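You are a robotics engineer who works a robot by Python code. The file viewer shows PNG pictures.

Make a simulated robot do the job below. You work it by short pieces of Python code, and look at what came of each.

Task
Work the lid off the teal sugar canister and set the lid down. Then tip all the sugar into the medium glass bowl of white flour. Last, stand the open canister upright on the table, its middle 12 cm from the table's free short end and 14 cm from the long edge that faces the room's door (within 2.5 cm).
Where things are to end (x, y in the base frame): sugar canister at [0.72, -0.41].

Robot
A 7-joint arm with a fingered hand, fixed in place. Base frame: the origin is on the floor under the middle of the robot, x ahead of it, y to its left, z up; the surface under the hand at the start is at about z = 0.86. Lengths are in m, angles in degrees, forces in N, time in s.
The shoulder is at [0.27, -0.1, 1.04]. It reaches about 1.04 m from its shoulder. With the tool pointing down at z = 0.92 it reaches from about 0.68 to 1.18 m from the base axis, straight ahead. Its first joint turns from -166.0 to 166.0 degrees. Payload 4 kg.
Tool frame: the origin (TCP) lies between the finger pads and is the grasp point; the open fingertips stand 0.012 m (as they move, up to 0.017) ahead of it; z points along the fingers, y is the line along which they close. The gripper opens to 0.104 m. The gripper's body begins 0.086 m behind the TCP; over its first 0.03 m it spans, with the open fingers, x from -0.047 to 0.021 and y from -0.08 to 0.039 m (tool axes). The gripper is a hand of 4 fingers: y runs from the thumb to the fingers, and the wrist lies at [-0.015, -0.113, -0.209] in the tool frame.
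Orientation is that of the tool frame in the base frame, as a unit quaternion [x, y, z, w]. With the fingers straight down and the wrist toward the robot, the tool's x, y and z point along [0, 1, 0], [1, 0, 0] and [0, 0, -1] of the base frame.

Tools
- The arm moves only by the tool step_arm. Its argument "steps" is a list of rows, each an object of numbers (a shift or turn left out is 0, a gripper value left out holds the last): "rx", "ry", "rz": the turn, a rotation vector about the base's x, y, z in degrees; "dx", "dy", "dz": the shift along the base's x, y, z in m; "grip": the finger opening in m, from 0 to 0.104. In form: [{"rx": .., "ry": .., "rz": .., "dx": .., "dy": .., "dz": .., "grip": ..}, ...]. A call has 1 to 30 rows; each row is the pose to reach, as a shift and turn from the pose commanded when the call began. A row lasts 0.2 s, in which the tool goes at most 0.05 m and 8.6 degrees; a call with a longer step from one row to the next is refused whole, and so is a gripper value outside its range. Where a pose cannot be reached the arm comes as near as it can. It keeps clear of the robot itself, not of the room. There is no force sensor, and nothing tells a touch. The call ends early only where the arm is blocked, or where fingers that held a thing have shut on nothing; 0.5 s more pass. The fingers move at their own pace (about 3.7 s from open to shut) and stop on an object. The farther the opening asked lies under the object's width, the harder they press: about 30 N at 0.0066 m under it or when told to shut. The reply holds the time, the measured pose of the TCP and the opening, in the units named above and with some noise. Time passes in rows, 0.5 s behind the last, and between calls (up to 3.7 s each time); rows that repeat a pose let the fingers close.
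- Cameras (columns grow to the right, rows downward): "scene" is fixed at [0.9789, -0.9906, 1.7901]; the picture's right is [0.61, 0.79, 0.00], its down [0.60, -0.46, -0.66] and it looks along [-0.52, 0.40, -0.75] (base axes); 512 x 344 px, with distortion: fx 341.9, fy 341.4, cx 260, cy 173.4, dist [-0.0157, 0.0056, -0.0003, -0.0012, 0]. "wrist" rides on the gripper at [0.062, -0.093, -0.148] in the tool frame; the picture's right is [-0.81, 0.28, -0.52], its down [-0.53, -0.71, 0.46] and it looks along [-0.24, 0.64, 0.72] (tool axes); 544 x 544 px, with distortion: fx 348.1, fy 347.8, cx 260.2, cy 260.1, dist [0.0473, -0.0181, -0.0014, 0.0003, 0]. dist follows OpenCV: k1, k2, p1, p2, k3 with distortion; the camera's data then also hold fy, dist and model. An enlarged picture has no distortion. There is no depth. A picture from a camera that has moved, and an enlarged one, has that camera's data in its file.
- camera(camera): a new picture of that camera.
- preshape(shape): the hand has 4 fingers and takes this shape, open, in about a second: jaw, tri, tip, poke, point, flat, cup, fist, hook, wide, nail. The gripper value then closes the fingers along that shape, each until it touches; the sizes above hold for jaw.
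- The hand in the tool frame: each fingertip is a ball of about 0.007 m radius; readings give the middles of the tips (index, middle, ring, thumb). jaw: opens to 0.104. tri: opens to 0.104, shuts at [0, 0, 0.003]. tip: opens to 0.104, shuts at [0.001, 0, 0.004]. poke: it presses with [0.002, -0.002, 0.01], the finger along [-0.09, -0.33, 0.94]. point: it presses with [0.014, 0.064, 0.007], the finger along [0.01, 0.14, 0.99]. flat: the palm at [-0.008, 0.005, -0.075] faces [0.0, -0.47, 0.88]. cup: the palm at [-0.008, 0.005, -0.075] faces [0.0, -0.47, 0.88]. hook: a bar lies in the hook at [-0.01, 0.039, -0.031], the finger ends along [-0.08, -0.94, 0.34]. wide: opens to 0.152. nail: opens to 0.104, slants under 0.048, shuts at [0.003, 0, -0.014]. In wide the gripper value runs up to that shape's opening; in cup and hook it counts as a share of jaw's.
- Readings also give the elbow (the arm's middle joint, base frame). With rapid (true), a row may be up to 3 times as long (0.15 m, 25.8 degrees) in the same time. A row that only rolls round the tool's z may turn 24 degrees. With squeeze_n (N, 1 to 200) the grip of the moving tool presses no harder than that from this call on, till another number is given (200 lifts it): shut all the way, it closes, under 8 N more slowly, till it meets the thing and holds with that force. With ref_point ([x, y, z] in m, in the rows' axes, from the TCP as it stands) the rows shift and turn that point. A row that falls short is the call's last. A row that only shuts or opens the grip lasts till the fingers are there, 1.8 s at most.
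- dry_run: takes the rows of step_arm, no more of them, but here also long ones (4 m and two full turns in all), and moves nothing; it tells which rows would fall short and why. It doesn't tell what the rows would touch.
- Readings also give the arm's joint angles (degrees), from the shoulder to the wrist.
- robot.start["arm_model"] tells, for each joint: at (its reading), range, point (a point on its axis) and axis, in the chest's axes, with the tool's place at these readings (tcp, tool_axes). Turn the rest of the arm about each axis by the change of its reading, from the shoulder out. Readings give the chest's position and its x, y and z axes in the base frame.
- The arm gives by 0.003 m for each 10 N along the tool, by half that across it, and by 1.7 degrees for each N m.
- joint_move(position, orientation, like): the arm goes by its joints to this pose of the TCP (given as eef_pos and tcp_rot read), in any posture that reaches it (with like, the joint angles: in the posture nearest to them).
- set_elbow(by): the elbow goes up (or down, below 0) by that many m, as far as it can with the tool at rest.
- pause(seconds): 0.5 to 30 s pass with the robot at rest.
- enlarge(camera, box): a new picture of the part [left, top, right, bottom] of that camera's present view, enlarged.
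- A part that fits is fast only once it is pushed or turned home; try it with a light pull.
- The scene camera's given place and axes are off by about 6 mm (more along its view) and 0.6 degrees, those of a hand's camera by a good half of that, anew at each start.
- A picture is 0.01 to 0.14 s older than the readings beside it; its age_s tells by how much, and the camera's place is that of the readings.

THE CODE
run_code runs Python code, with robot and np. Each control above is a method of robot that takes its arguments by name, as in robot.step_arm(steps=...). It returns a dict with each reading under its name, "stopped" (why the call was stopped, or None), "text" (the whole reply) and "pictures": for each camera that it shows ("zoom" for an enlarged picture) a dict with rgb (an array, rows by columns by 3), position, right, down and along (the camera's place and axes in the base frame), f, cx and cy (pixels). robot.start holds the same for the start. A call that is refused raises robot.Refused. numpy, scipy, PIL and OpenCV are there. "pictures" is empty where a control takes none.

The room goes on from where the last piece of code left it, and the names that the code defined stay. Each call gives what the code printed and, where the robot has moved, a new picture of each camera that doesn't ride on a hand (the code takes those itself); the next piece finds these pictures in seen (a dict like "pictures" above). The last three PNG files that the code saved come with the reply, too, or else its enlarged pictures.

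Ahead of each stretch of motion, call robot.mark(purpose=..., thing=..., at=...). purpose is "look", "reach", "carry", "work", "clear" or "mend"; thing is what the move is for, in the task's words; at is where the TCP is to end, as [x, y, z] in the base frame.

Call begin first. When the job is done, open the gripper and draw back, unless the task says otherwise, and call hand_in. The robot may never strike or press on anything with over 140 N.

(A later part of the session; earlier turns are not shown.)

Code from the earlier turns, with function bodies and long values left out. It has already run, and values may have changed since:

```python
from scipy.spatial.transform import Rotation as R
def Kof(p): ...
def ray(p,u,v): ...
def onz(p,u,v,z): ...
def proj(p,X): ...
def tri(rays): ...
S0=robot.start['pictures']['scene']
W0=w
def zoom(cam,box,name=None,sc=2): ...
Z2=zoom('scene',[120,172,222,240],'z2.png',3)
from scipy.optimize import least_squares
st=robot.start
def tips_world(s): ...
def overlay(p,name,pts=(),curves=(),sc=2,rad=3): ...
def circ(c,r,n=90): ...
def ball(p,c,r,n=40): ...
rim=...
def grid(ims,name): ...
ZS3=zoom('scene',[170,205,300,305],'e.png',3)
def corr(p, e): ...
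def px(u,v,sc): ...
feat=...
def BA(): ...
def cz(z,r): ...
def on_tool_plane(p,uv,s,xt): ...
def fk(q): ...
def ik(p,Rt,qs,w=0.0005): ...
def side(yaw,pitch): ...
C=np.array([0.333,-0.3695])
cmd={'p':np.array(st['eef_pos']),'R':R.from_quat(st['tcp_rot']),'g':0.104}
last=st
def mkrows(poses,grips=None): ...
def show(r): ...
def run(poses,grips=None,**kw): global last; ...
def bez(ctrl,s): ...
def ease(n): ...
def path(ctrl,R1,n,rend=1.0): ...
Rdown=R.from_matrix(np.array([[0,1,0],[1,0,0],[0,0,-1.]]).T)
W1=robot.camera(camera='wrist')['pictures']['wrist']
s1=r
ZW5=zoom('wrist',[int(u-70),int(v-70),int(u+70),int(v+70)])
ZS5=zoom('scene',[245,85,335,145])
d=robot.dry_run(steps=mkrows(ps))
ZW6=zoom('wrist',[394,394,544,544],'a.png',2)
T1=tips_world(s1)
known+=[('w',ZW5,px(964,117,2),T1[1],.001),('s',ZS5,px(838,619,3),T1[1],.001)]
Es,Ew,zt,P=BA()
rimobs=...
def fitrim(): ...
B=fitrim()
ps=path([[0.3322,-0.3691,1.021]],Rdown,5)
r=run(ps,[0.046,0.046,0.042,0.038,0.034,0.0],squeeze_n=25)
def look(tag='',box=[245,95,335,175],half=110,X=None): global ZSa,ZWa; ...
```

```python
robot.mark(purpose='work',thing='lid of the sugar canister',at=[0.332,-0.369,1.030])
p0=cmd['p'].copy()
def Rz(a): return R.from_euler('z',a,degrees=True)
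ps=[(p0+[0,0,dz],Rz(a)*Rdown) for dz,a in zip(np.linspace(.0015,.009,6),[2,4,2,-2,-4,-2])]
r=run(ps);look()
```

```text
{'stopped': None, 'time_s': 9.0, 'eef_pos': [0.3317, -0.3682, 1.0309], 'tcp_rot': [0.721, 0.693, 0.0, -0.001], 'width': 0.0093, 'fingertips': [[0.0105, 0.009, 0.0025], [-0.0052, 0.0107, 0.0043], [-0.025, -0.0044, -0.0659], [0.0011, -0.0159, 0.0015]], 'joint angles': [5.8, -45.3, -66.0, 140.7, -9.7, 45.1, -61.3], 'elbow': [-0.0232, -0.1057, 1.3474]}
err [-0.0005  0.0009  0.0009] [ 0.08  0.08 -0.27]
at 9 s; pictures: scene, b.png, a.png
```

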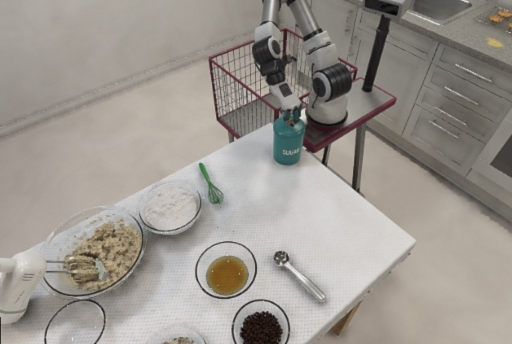

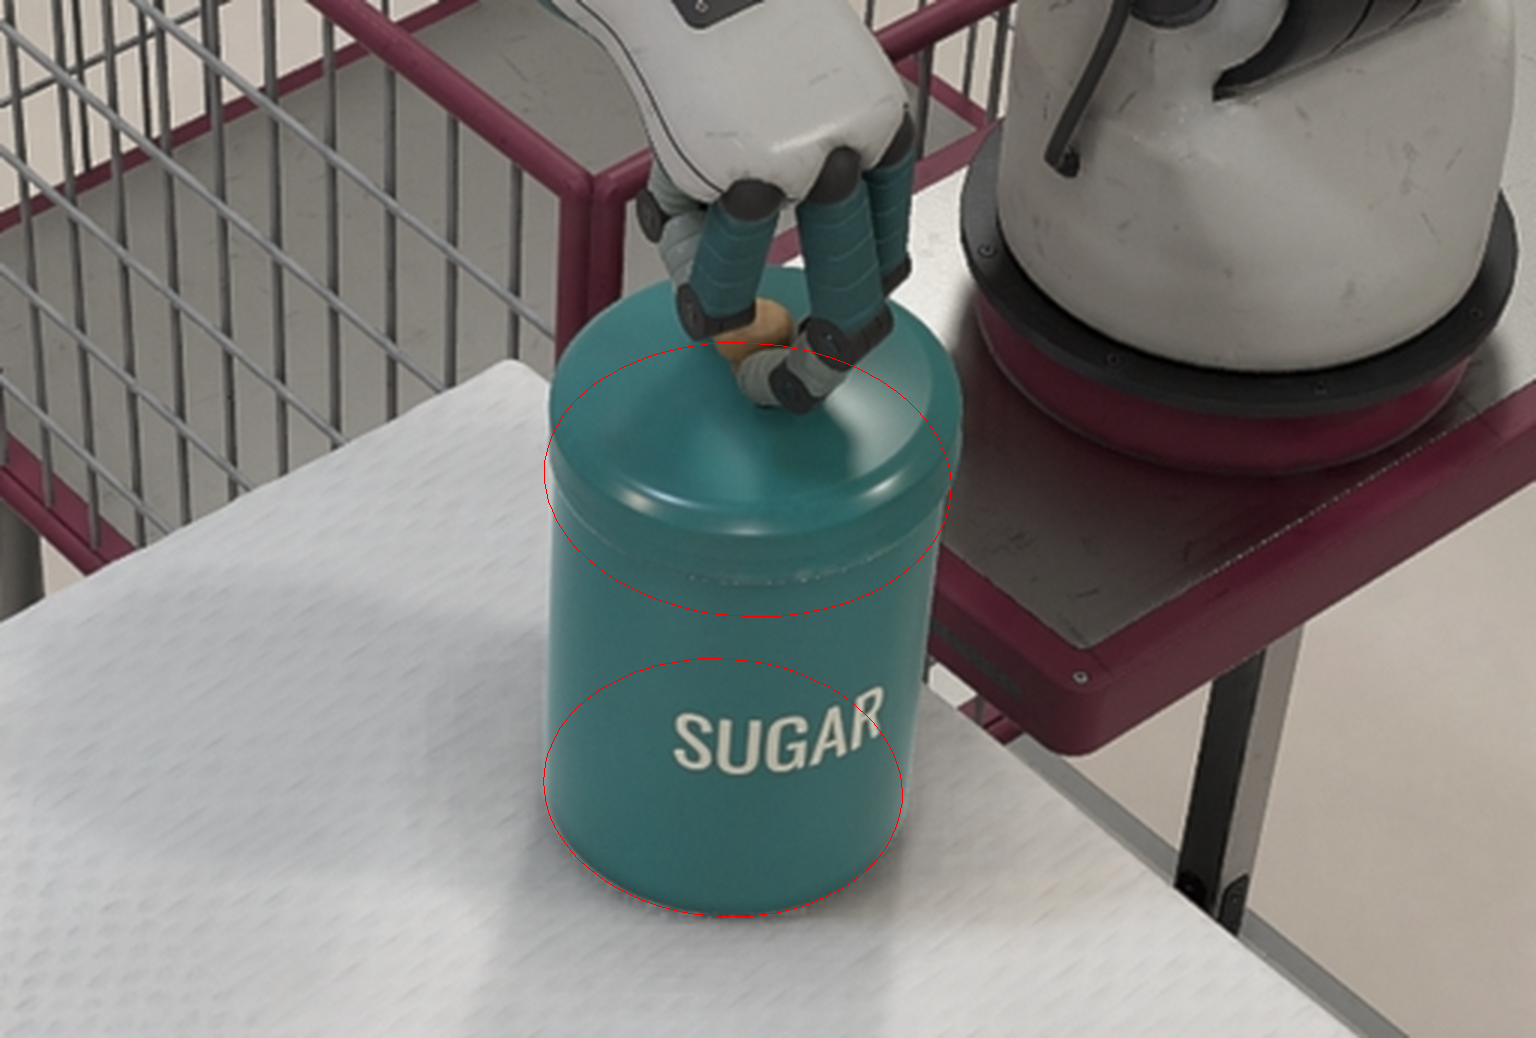

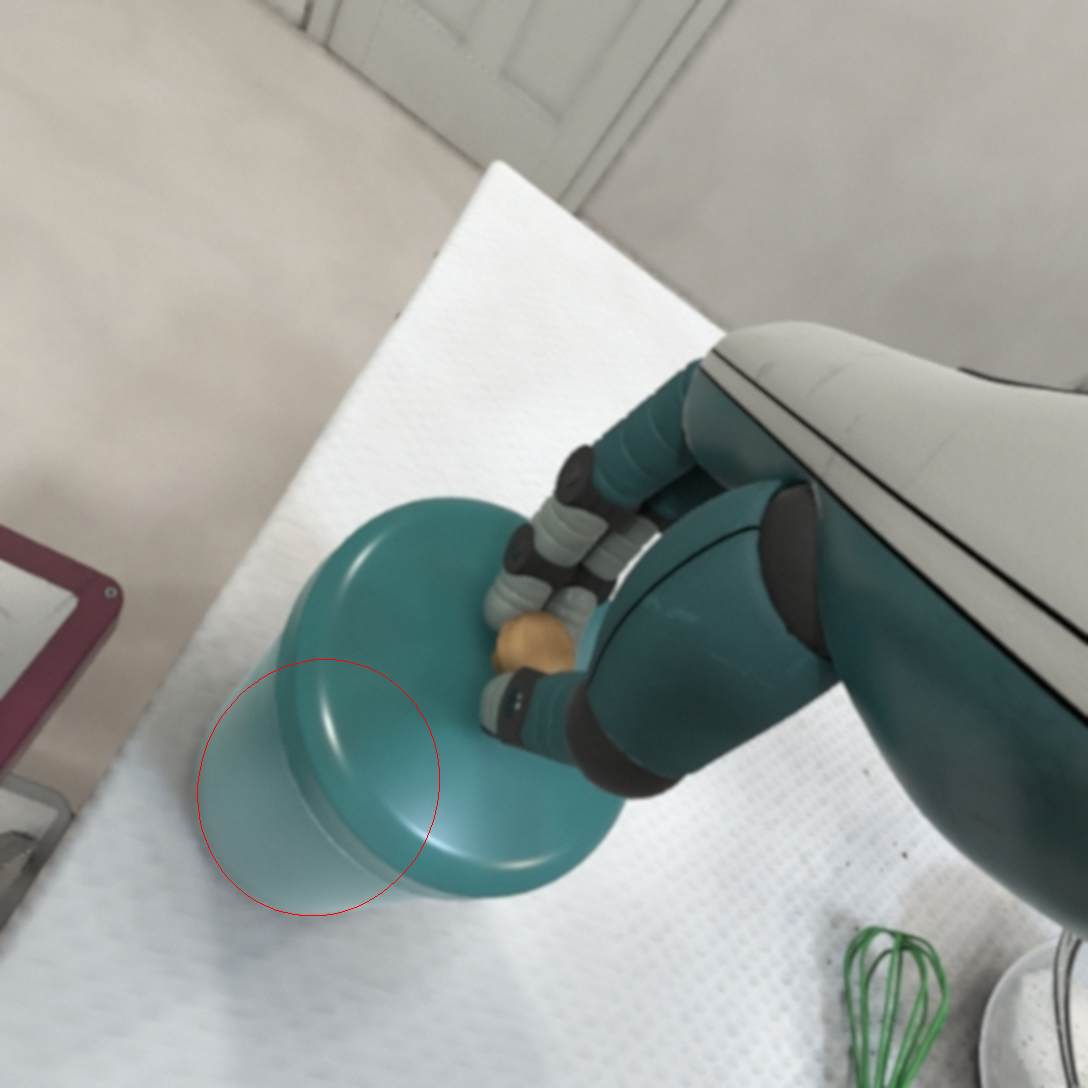

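```python
robot.mark(purpose='work',thing='lid of the sugar canister',at=[0.332,-0.370,1.065])
ps=path([[0.3325,-0.3705,1.065]],Rdown,6)
r=run(ps,squeeze_n=15);look()
```

```text
{'stopped': None, 'time_s': 10.5, 'eef_pos': [0.3327, -0.3695, 1.0658], 'tcp_rot': [0.708, 0.706, -0.002, -0.001], 'width': 0.0112, 'fingertips': [[0.0086, 0.0092, 0.0042], [-0.0095, 0.0098, 0.0042], [-0.025, -0.0044, -0.0659], [0.0019, -0.0162, 0.0018]], 'joint angles': [6.6, -46.0, -61.4, 136.7, -8.0, 51.4, -60.8], 'elbow': [-0.0237, -0.1018, 1.3449]}
err [0.0002 0.001  0.0008] [-0.08  0.24 -0.16]
at 11 s; pictures: scene, b.png, a.png
```

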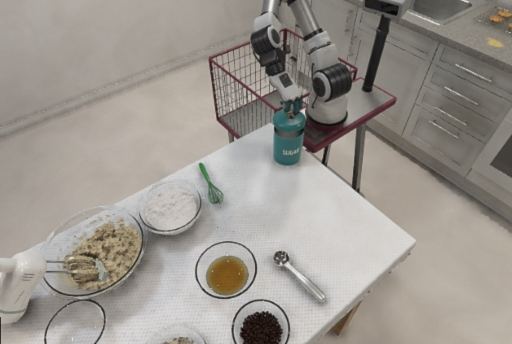

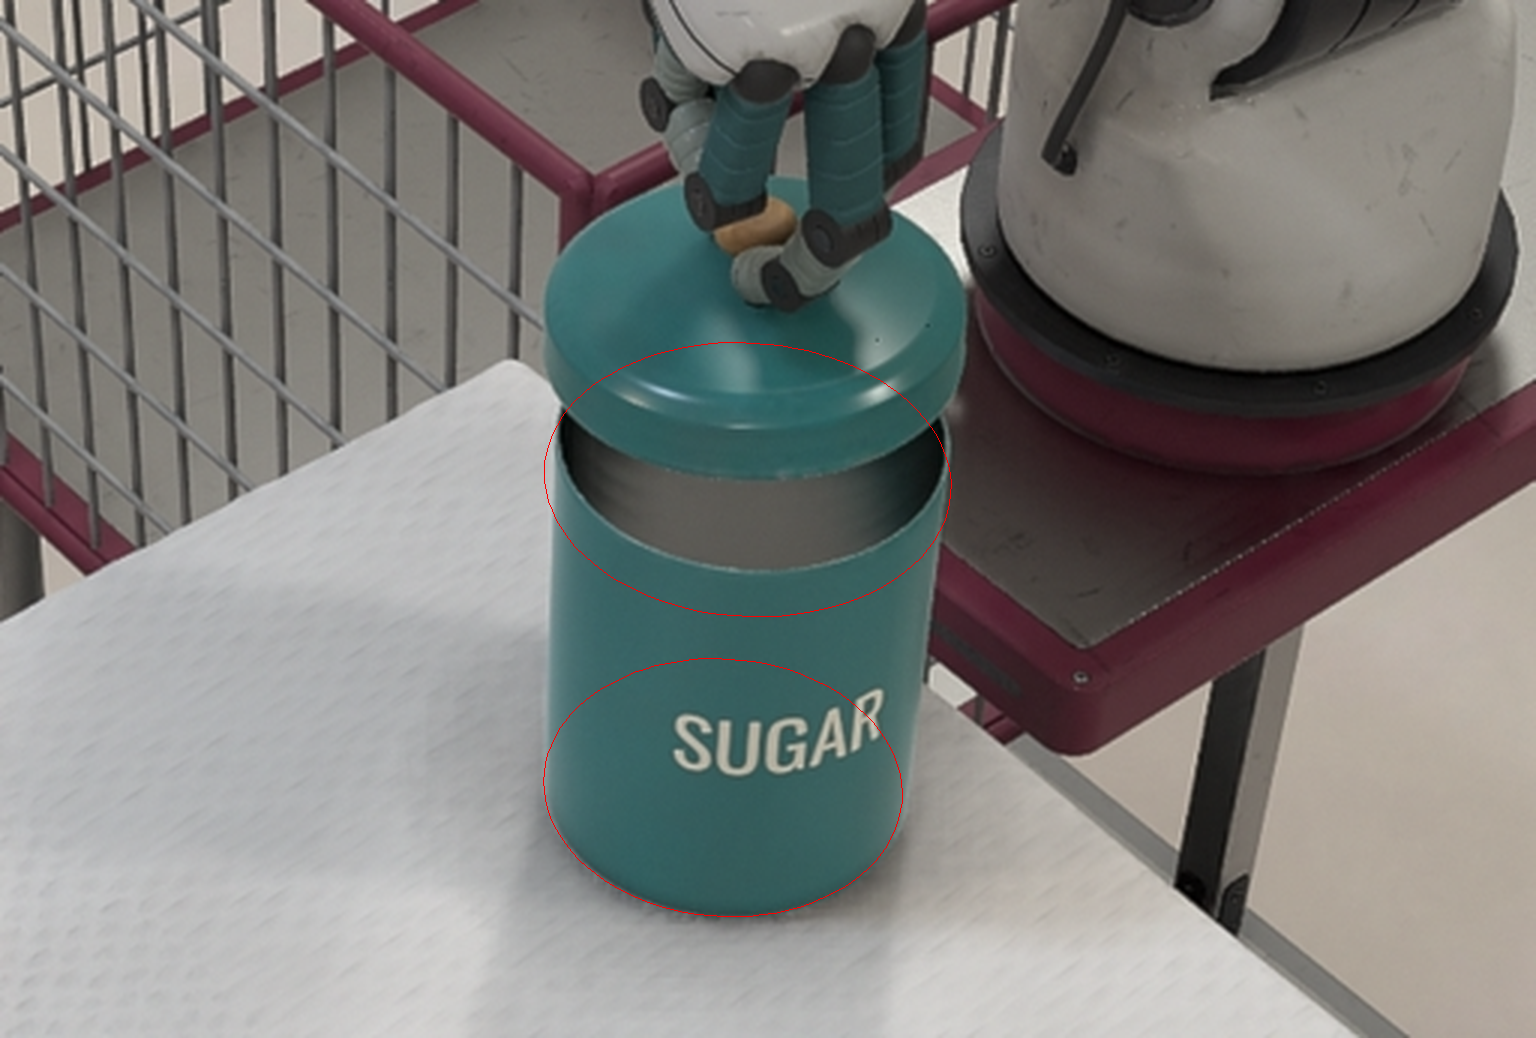

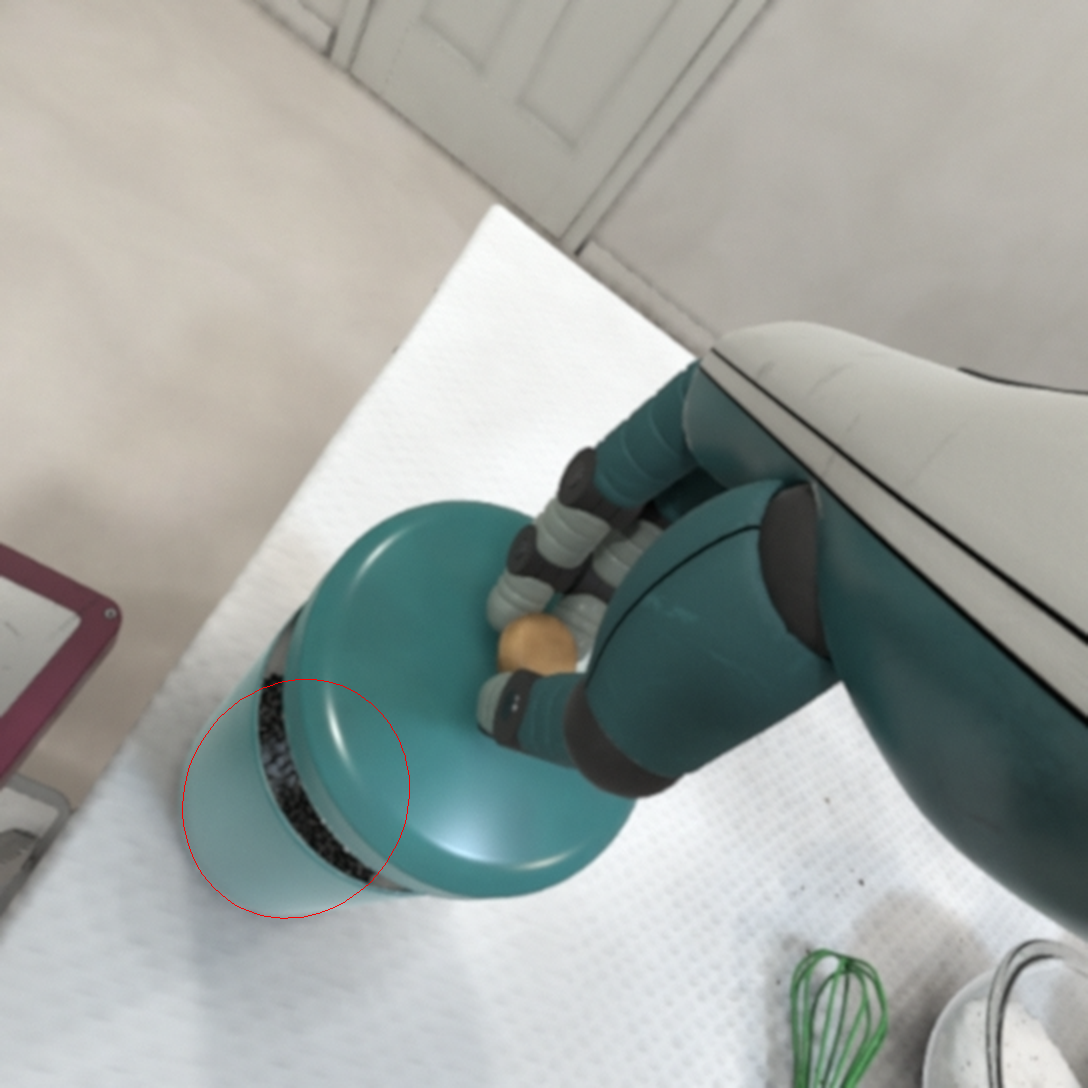

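```python
# lid pose in the hand from its outline
obs=[(corr(ZSa,Es),px(u,v,3)) for u,v in [(553,392),(585,432),(640,461),(700,476),(760,480),(820,474),(880,456),(930,425),(958,385)]]
obs+=[(corr(ZWa,Ew),px(u,v,2)) for u,v in [(283,700),(291,750),(312,800),(345,845),(380,873),(290,640)]]
def res(q):
    n=np.array([q[3],q[4],1]);n/=np.linalg.norm(n);o_=[]
    for p,uv in obs:
        o,d=ray(p,*uv);X=o+d*((q[:3]-o)@n)/(d@n);o_.append(np.linalg.norm(X-q[:3])-.0548)
    return o_
f=least_squares(res,[.333,-.37,1.028,0,0]);print(f.x.round(4),np.abs(f.fun).max())
drop=last['eef_pos'][2]-f.x[2];print(drop)
L=np.array([0.44,-0.55,zt+0.0385])
R1=Rz(-25)*Rdown
ps=path([[0.43,-0.535,1.085],[L[0],L[1],1.05],L],R1,18,rend=.85)
for p,_ in ps: print(p.round(3),round(np.hypot(*(p[:2]-C))-.108,3),round(p[2]-.039-.997,3))
if abs(drop-.0385)<.003:
    robot.mark(purpose='carry',thing='lid of the sugar canister',at=L.tolist())
    r=run(ps)
    u,v=proj(corr(S0,Es),L)[0]
    ZSb=zoom('scene',[int(u-45),int(v-28),int(u+45),int(v+34)])
    overlay(corr(ZSb,Es),'b.png',curves=[circ([L[0],L[1],zt],.0548)],sc=3)
    W2=robot.camera(camera='wrist')['pictures']['wrist']
    overlay(corr(W2,Ew),'a.png',curves=[circ([L[0],L[1],zt],.0548),circ(B[:3],B[3])],sc=2)
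    ZSc=zoom('scene',[245,110,335,172]);overlay(corr(ZSc,Es),'c.png',curves=[cz(zt,.052),cz(zt+.134,.0525)],sc=3)
```

```text
[ 0.3342 -0.3708  1.0259 -0.1074  0.0117] 0.0007063452741022658
0.03992291613359611
[ 0.335 -0.374  1.065] -0.103 0.029
[ 0.341 -0.385  1.067] -0.091 0.031
[ 0.351 -0.402  1.068] -0.071 0.032
[ 0.363 -0.422  1.07 ] -0.047 0.034
[ 0.377 -0.445  1.07 ] -0.021 0.034
[ 0.39  -0.468  1.069] 0.006 0.033
[ 0.403 -0.489  1.065] 0.031 0.029
[ 0.414 -0.507  1.057] 0.052 0.021
[ 0.423 -0.522  1.046] 0.069 0.01
[ 0.429 -0.533  1.031] 0.082 -0.005
[ 0.434 -0.54   1.013] 0.09 -0.023
[ 0.437 -0.545  0.992] 0.096 -0.044
[ 0.439 -0.548  0.97 ] 0.099 -0.066
[ 0.439 -0.549  0.948] 0.101 -0.088
[ 0.44  -0.55   0.928] 0.102 -0.108
[ 0.44  -0.55   0.913] 0.102 -0.123
[ 0.44  -0.55   0.903] 0.102 -0.133
[ 0.44 -0.55  0.9 ] 0.102 -0.136
{'stopped': None, 'time_s': 14.5, 'eef_pos': [0.441, -0.5491, 0.8994], 'tcp_rot': [0.843, 0.538, -0.001, 0.0], 'width': 0.0117, 'fingertips': [[0.0092, 0.0091, 0.0027], [-0.0095, 0.0098, 0.0042], [-0.025, -0.0044, -0.0659], [-0.0001, -0.0157, 0.0017]], 'joint angles': [-49.1, -37.7, -118.7, 128.3, -12.9, 9.0, -45.0], 'elbow': [0.1186, -0.3299, 1.3671]}
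err [ 0.001   0.0009 -0.0003] [-0.06  0.1   0.09]
at 15 s; pictures: scene, b.png, a.png, c.png
```

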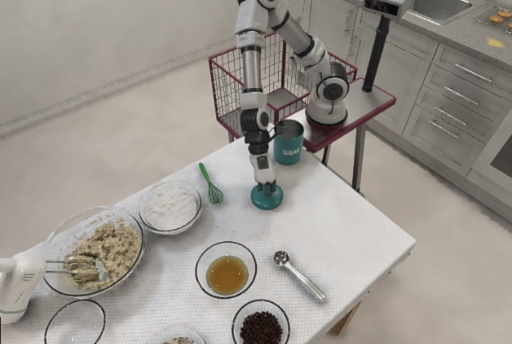

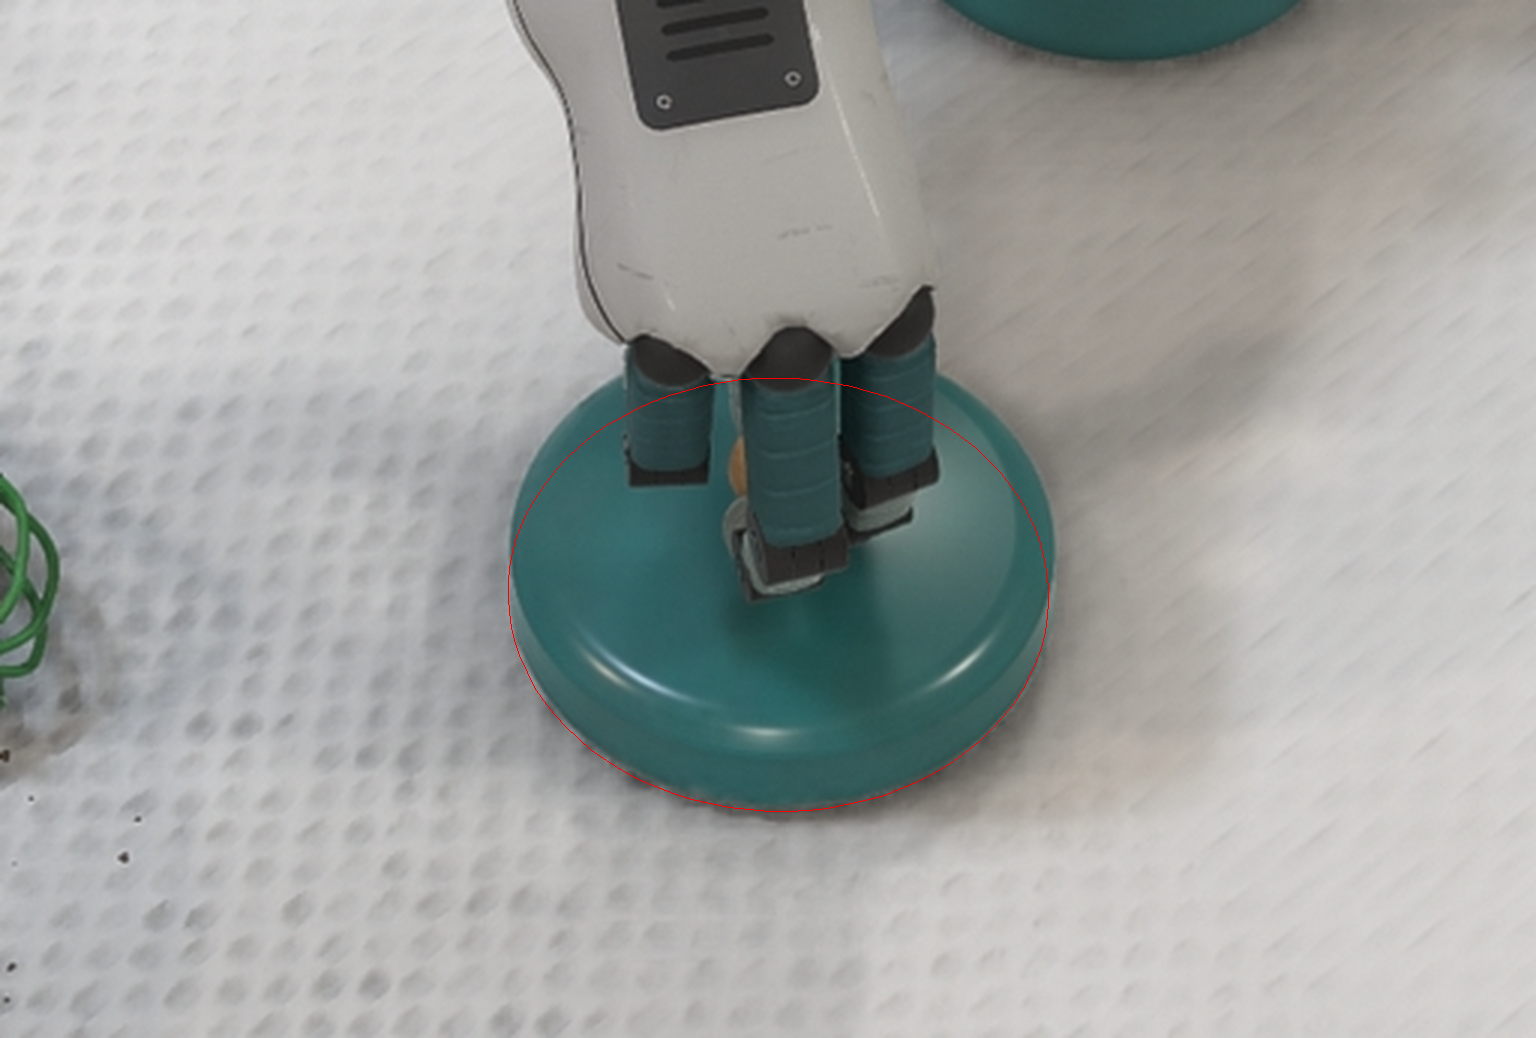

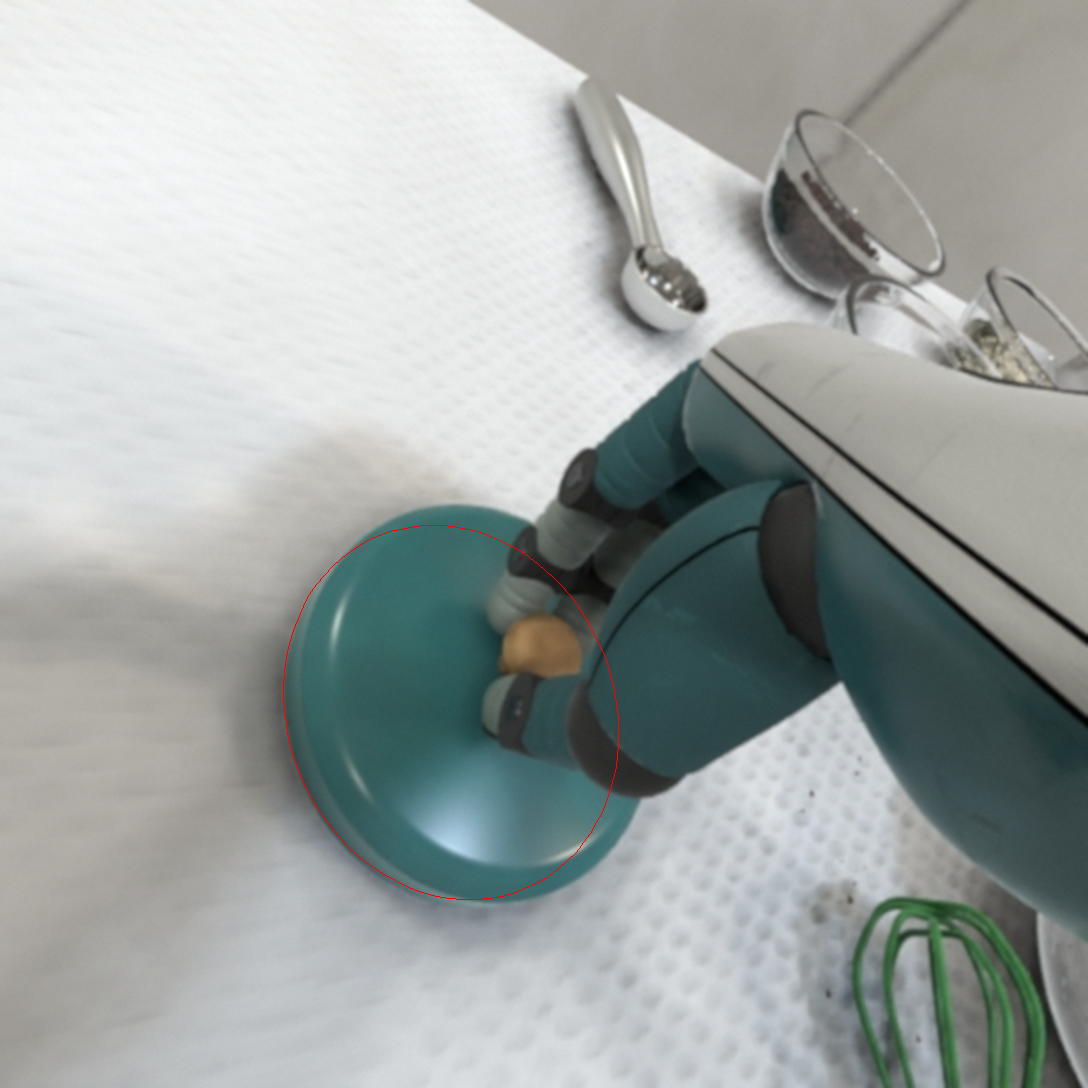

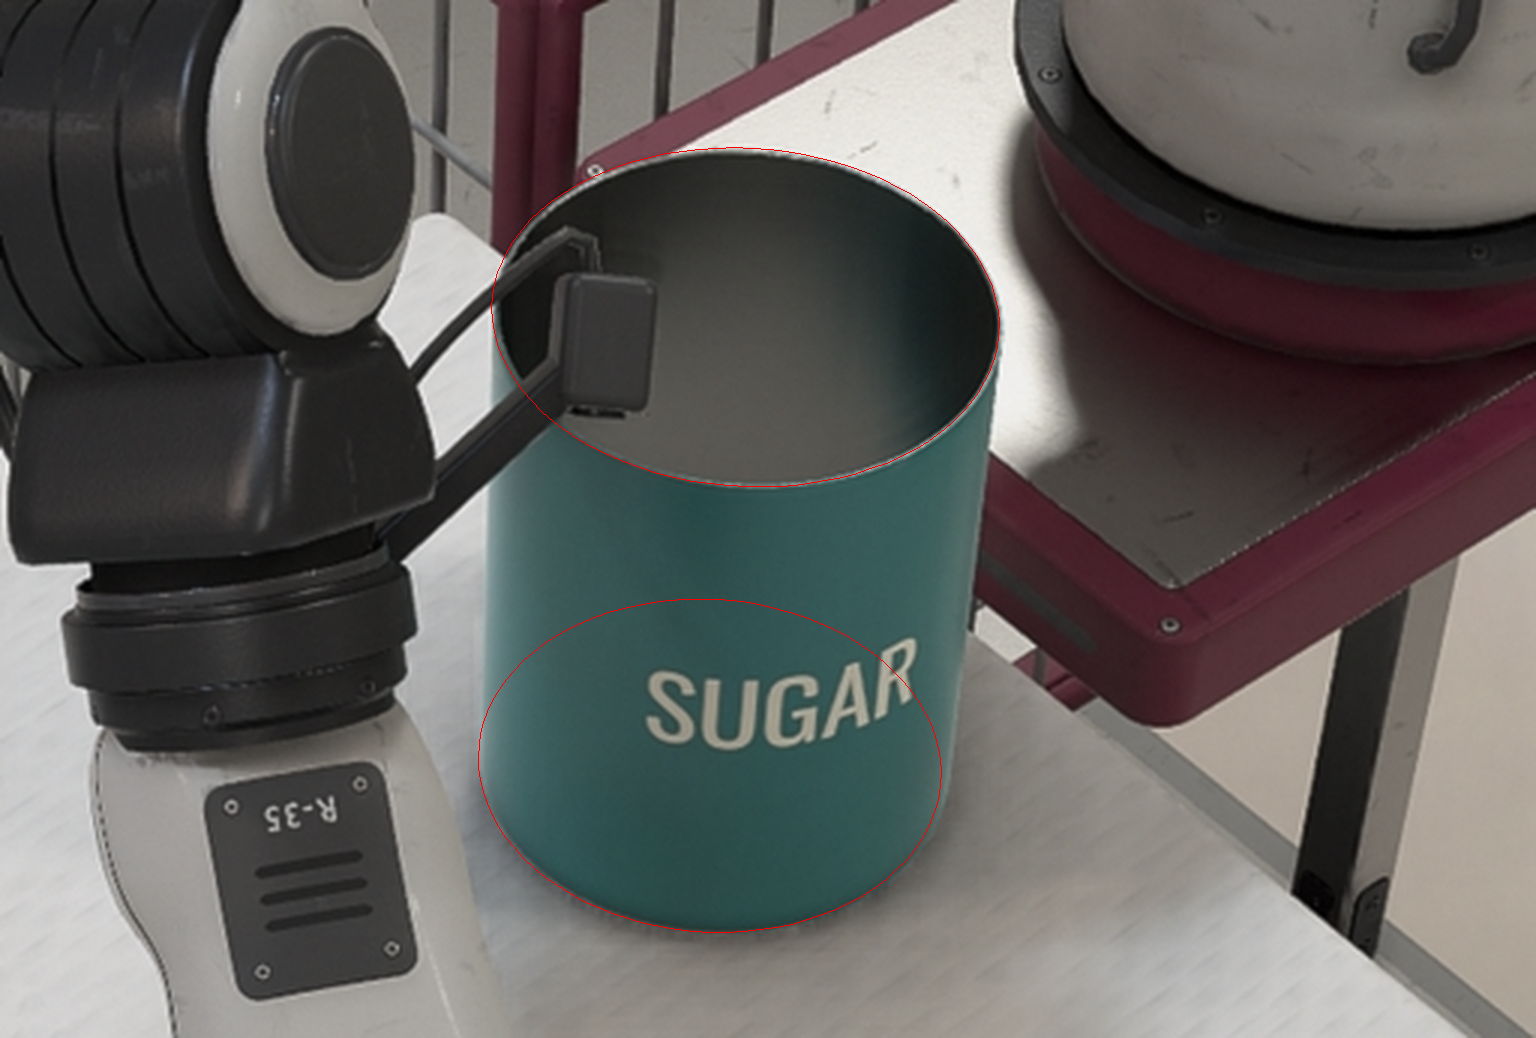

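```python
C=np.array([0.3332,-0.3688]);RC=0.0527;HC=0.134
def seg(a,b,r,n=4): return [np.r_[np.array(a)+(np.array(b)-np.array(a))*t,r] for t in np.linspace(0,1,n)]
def hand(open_=True):
    H={}
    ty,fy,tz=((-.085,.086,-.013) if open_ else (-.063,.062,.002))
    H['thumb']=seg([0,ty,tz],[0.003,-.048,-.052],.01)+seg([0.003,-.048,-.052],[0,-.05,-.09],.013)
    H['fingers']=sum([seg([x,fy,tz],[x,.06,-.05],.009)+seg([x,.06,-.05],[x,.032,-.079],.01) for x in (.012,-.011,-.034)],[])
    H['palm']=sum([seg([x,.02,-.088],[x,-.055,-.13],.02) for x in (.003,-.028)],[])
    H['wrist']=seg([-.015,-.075,-.158],[-.015,-.09,-.18],.05,2)+[np.r_[-.015,-.113,-.209,.08]]
    H['cam']=[np.r_[.066,-.102,-.158,.025]]
    return {k_:np.array(v) for k_,v in H.items()}
def dcyl(X,c,r,z1):
    a=np.hypot(X[:,0]-c[0],X[:,1]-c[1])-r;b=X[:,2]-z1
    return np.where((a>0)&(b>0),np.hypot(a,b),np.maximum(a,b))
Sq=corr(S0,Es)
bigrim=[(125,780),(140,715),(200,655),(290,620),(370,628),(420,668),(441,720),(420,790),(360,855),(280,890),(200,890),(145,855)]
for zz in (0.96,0.98,1.0):
    Pp=np.array([onz(Sq,*px(u,v,3),zz) for u,v in bigrim])
    f=least_squares(lambda q:np.hypot(Pp[:,0]-q[0],Pp[:,1]-q[1])-q[2],[0.3,-1.0,0.1]);print('big',zz,f.x.round(3))
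wh=[onz(Sq,*px(605,492,3),zt+.01),onz(Sq,*px(648,590,3),zt+.025)];print(wh)
OBS={'can':(C,RC,zt+HC),'lid':(L[:2],.055,zt+.026),'knob':(L[:2],.012,zt+.047),'bowl':(B[:2],B[3],B[2]),'big':([.345,-1.08],.145,.995),'whisk':(wh[1][:2],.04,zt+.055),'table':([.5,-.6],2,zt)}
def clear(poses,H,skip=()):
    out={}
    for i,(p,Rr) in enumerate(poses):
        for hn,S in H.items():
            X=p+Rr.apply(S[:,:3])
            for on,o in OBS.items():
                if on in skip: continue
                d=(dcyl(X,*o)-S[:,3]).min()
                if on not in out or d<out[on][0]: out[on]=(round(float(d),3),hn,i)
    return out
def steps(poses):
    pp=[(cmd['p'],cmd['R'])]+list(poses)
    return max(np.linalg.norm(a[0]-b[0]) for a,b in zip(pp,pp[1:])).round(3),np.degrees(max((a[1]*b[1].inv()).magnitude() for a,b in zip(pp,pp[1:]))).round(1)
Rg=R.from_matrix(side(45,15))
G=np.r_[C,zt+.073]-Rg.apply([0,.003,-.004])
PG=G-Rg.apply([0,0,.07])
print(G,PG)
sv=dict(cmd)
up=path([L+[0,0,.035],L+[-.015,0,.06]],cmd['R'],5)
cmd['p'],cmd['R']=up[-1]
sw=path([[.36,-.53,.985],PG-Rg.apply([0,0,.05]),PG],Rg,18,rend=.95)
print(steps(sw),clear(sw,hand()))
cmd.update(sv)
print(robot.dry_run(steps=mkrows(up+sw+[(G,Rg)]))['text'])
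```

```text
big 0.96 [ 0.343 -1.071  0.139]
big 0.98 [ 0.359 -1.07   0.136]
big 1.0 [ 0.374 -1.068  0.132]
[array([ 0.18062849, -0.64726155,  0.87117305]), array([ 0.34865072, -0.69234099,  0.88617305])]
[ 0.33381073 -0.36394663  0.93313777] [ 0.28599984 -0.41175752  0.9512551 ]
(np.float64(0.022), np.float64(7.1)) {'can': (0.049, 'fingers', 17), 'lid': (0.068, 'fingers', 9), 'knob': (0.067, 'fingers', 6), 'bowl': (0.151, 'fingers', 5), 'big': (0.329, 'fingers', 3), 'whisk': (0.088, 'fingers', 7), 'table': (0.05, 'wrist', 17)}
every row is in reach
fingertips at the last pose, as now bent (base frame): [[0.344, -0.366, 0.941], [0.342, -0.369, 0.923], [0.281, -0.41, 0.926], [0.324, -0.351, 0.932]]
at 15 s; pictures: scene
```

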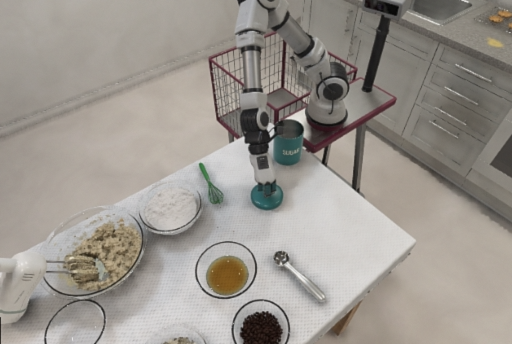

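```python
robot.mark(purpose='clear',thing='lid of the sugar canister',at=up[-1][0].tolist())
r=run([(cmd['p'].copy(),cmd['R'])]+up,[0.04,0.046,0.052,0.058,0.064,0.07])
assert not r['stopped']
robot.mark(purpose='reach',thing='sugar canister',at=G.tolist())
r=robot.preshape(shape='wide');show(r)
sw=path([[.36,-.53,.985],PG-Rg.apply([0,0,.05]),PG],Rg,17,rend=.97)
print(steps(sw))
r=run(sw)
def look2(box=[225,110,325,185]):
    global ZSa,ZWa
    ZSa=zoom('scene',box);q_=corr(ZSa,Es)
    cs=[circ([*C,zt],.052),circ([*C,zt+HC],RC)]
    overlay(q_,'b.png',curves=cs,sc=3)
    ZWa=robot.camera(camera='wrist')['pictures']['wrist']
    overlay(corr(ZWa,Ew),'a.png',curves=cs,sc=2)
look2()
```

```text
{'stopped': None, 'time_s': 17.3, 'eef_pos': [0.4255, -0.5504, 0.9588], 'tcp_rot': [0.843, 0.538, -0.001, 0.0], 'width': 0.0676, 'fingertips': [[0.0085, 0.0419, 0.0039], [-0.0081, 0.0418, 0.0037], [-0.0243, -0.007, -0.0552], [-0.0003, -0.0429, 0.0029]], 'joint angles': [-39.3, -33.7, -108.5, 126.2, -7.5, 17.9, -48.0], 'elbow': [0.1049, -0.2836, 1.3864]}
err [ 0.0005 -0.0004 -0.0009] [-0.06  0.1   0.09]
{'stopped': None, 'time_s': 18.2, 'eef_pos': [0.4257, -0.5502, 0.9584], 'tcp_rot': [0.843, 0.538, -0.001, 0.0], 'width': 0.1492, 'fingertips': [[0.0066, 0.082, -0.0142], [-0.011, 0.08, -0.0106], [-0.0289, 0.077, -0.013], [-0.0003, -0.0825, -0.0153]], 'joint angles': [-39.3, -33.7, -108.6, 126.2, -7.6, 17.9, -48.0], 'elbow': [0.1049, -0.2836, 1.3864]}
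(np.float64(0.024), np.float64(7.3))
{'stopped': None, 'time_s': 22.0, 'eef_pos': [0.2861, -0.4107, 0.95], 'tcp_rot': [0.733, 0.304, 0.562, -0.233], 'width': 0.1511, 'fingertips': [[0.0061, 0.0829, -0.0142], [-0.0107, 0.0832, -0.0133], [-0.027, 0.0839, -0.017], [-0.0003, -0.0825, -0.0153]], 'joint angles': [-10.3, -66.2, -114.9, 126.7, 14.4, 56.3, -41.5], 'elbow': [-0.1136, -0.2066, 1.1962]}
err [ 0.0001  0.0011 -0.0013] [-0.04  0.03  0.05]
at 22 s; pictures: scene, b.png, a.png
```

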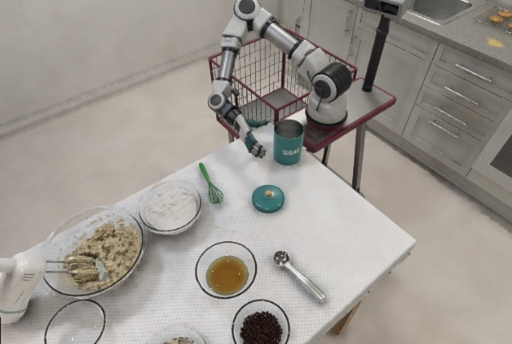

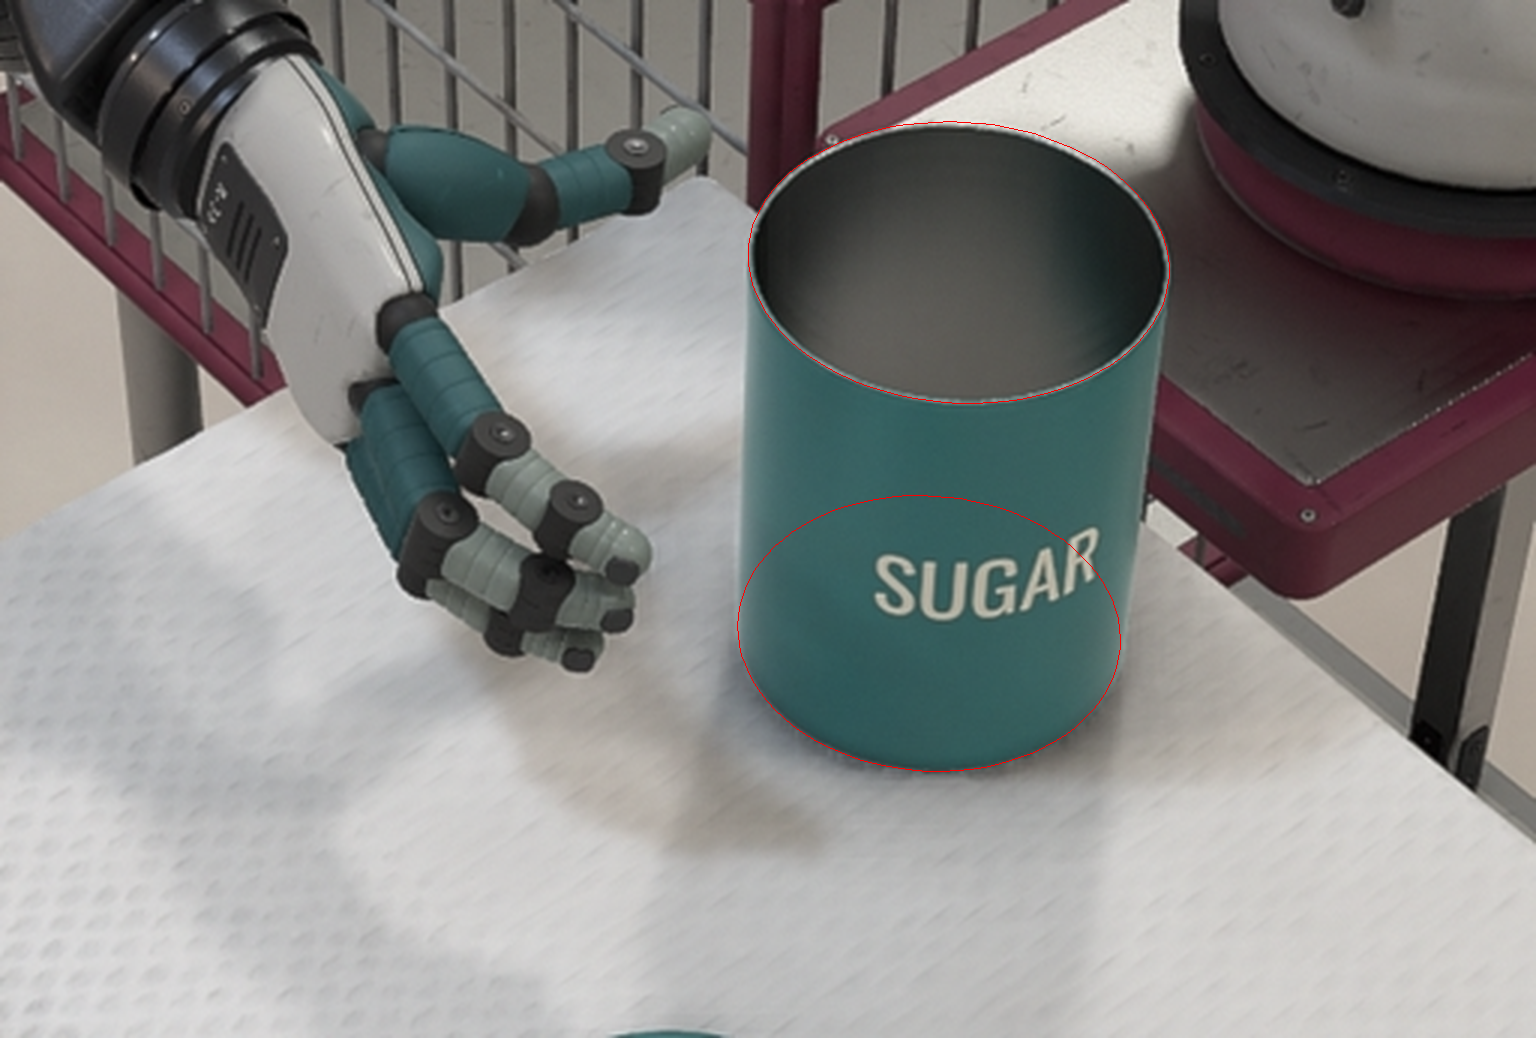

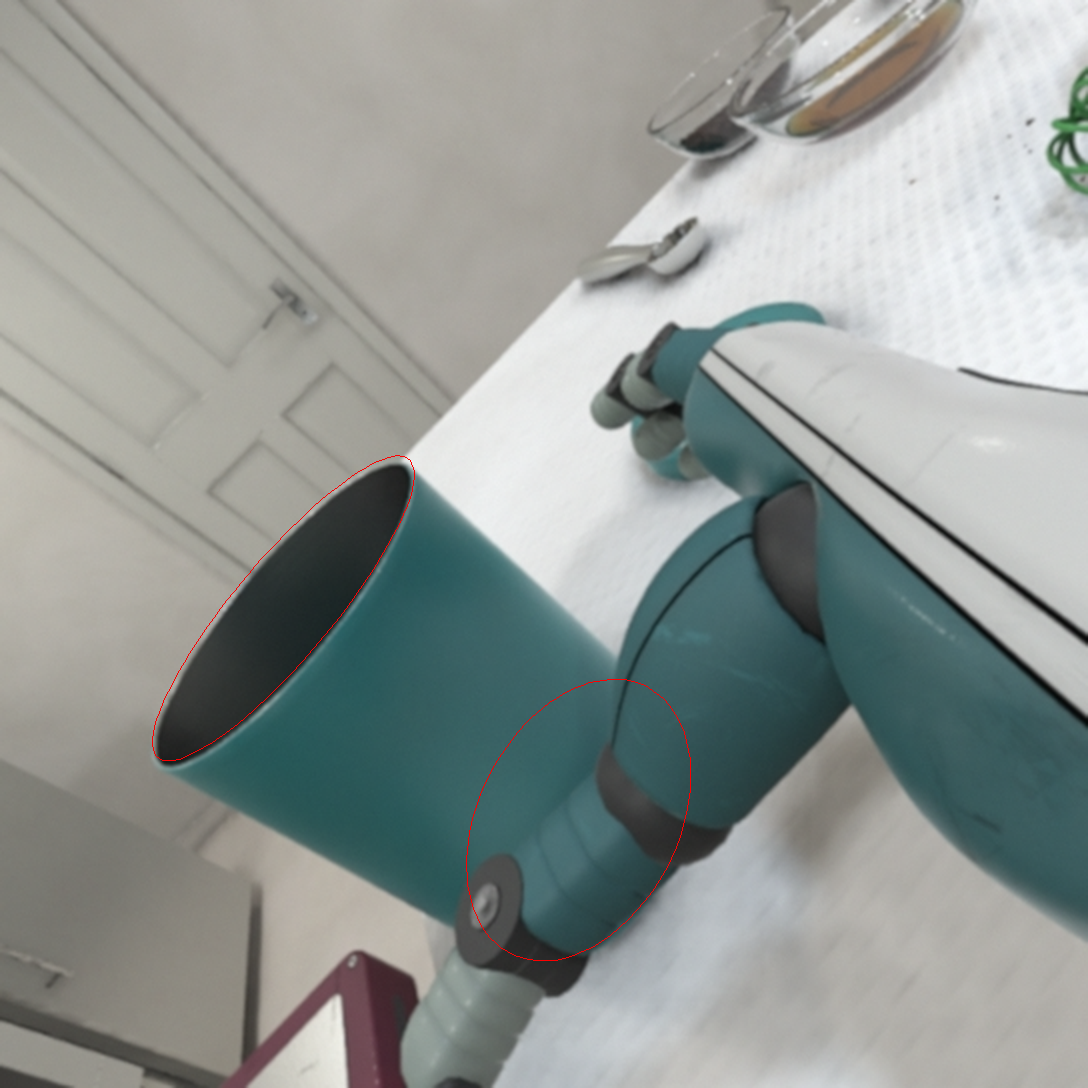

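```python
HC=0.133
G=np.r_[C,zt+.072]-Rg.apply([0,.003,-.008])+[0,-.0007,.001]
robot.mark(purpose='reach',thing='sugar canister',at=G.tolist())
ps=path([G],Rg,8);ps.append(ps[-1])
r=run(ps,[.152,.152,.152,.152,.148,.143,.138,.133,0.09],squeeze_n=25)
look2([240,105,335,175])
```

```text
{'stopped': None, 'time_s': 25.0, 'eef_pos': [0.3371, -0.3601, 0.9318], 'tcp_rot': [0.733, 0.304, 0.561, -0.234], 'width': 0.1093, 'fingertips': [[0.0057, 0.057, 0.0029], [-0.0105, 0.0553, 0.0042], [-0.0272, 0.055, 0.0003], [0.0002, -0.0636, -0.0008]], 'joint angles': [-10.1, -68.4, -115.7, 137.3, 14.0, 45.1, -44.2], 'elbow': [-0.1176, -0.2038, 1.1809]}
err [ 0.0006  0.0018 -0.0003] [0.01 0.15 0.14]
at 25 s; pictures: scene, b.png, a.png
```

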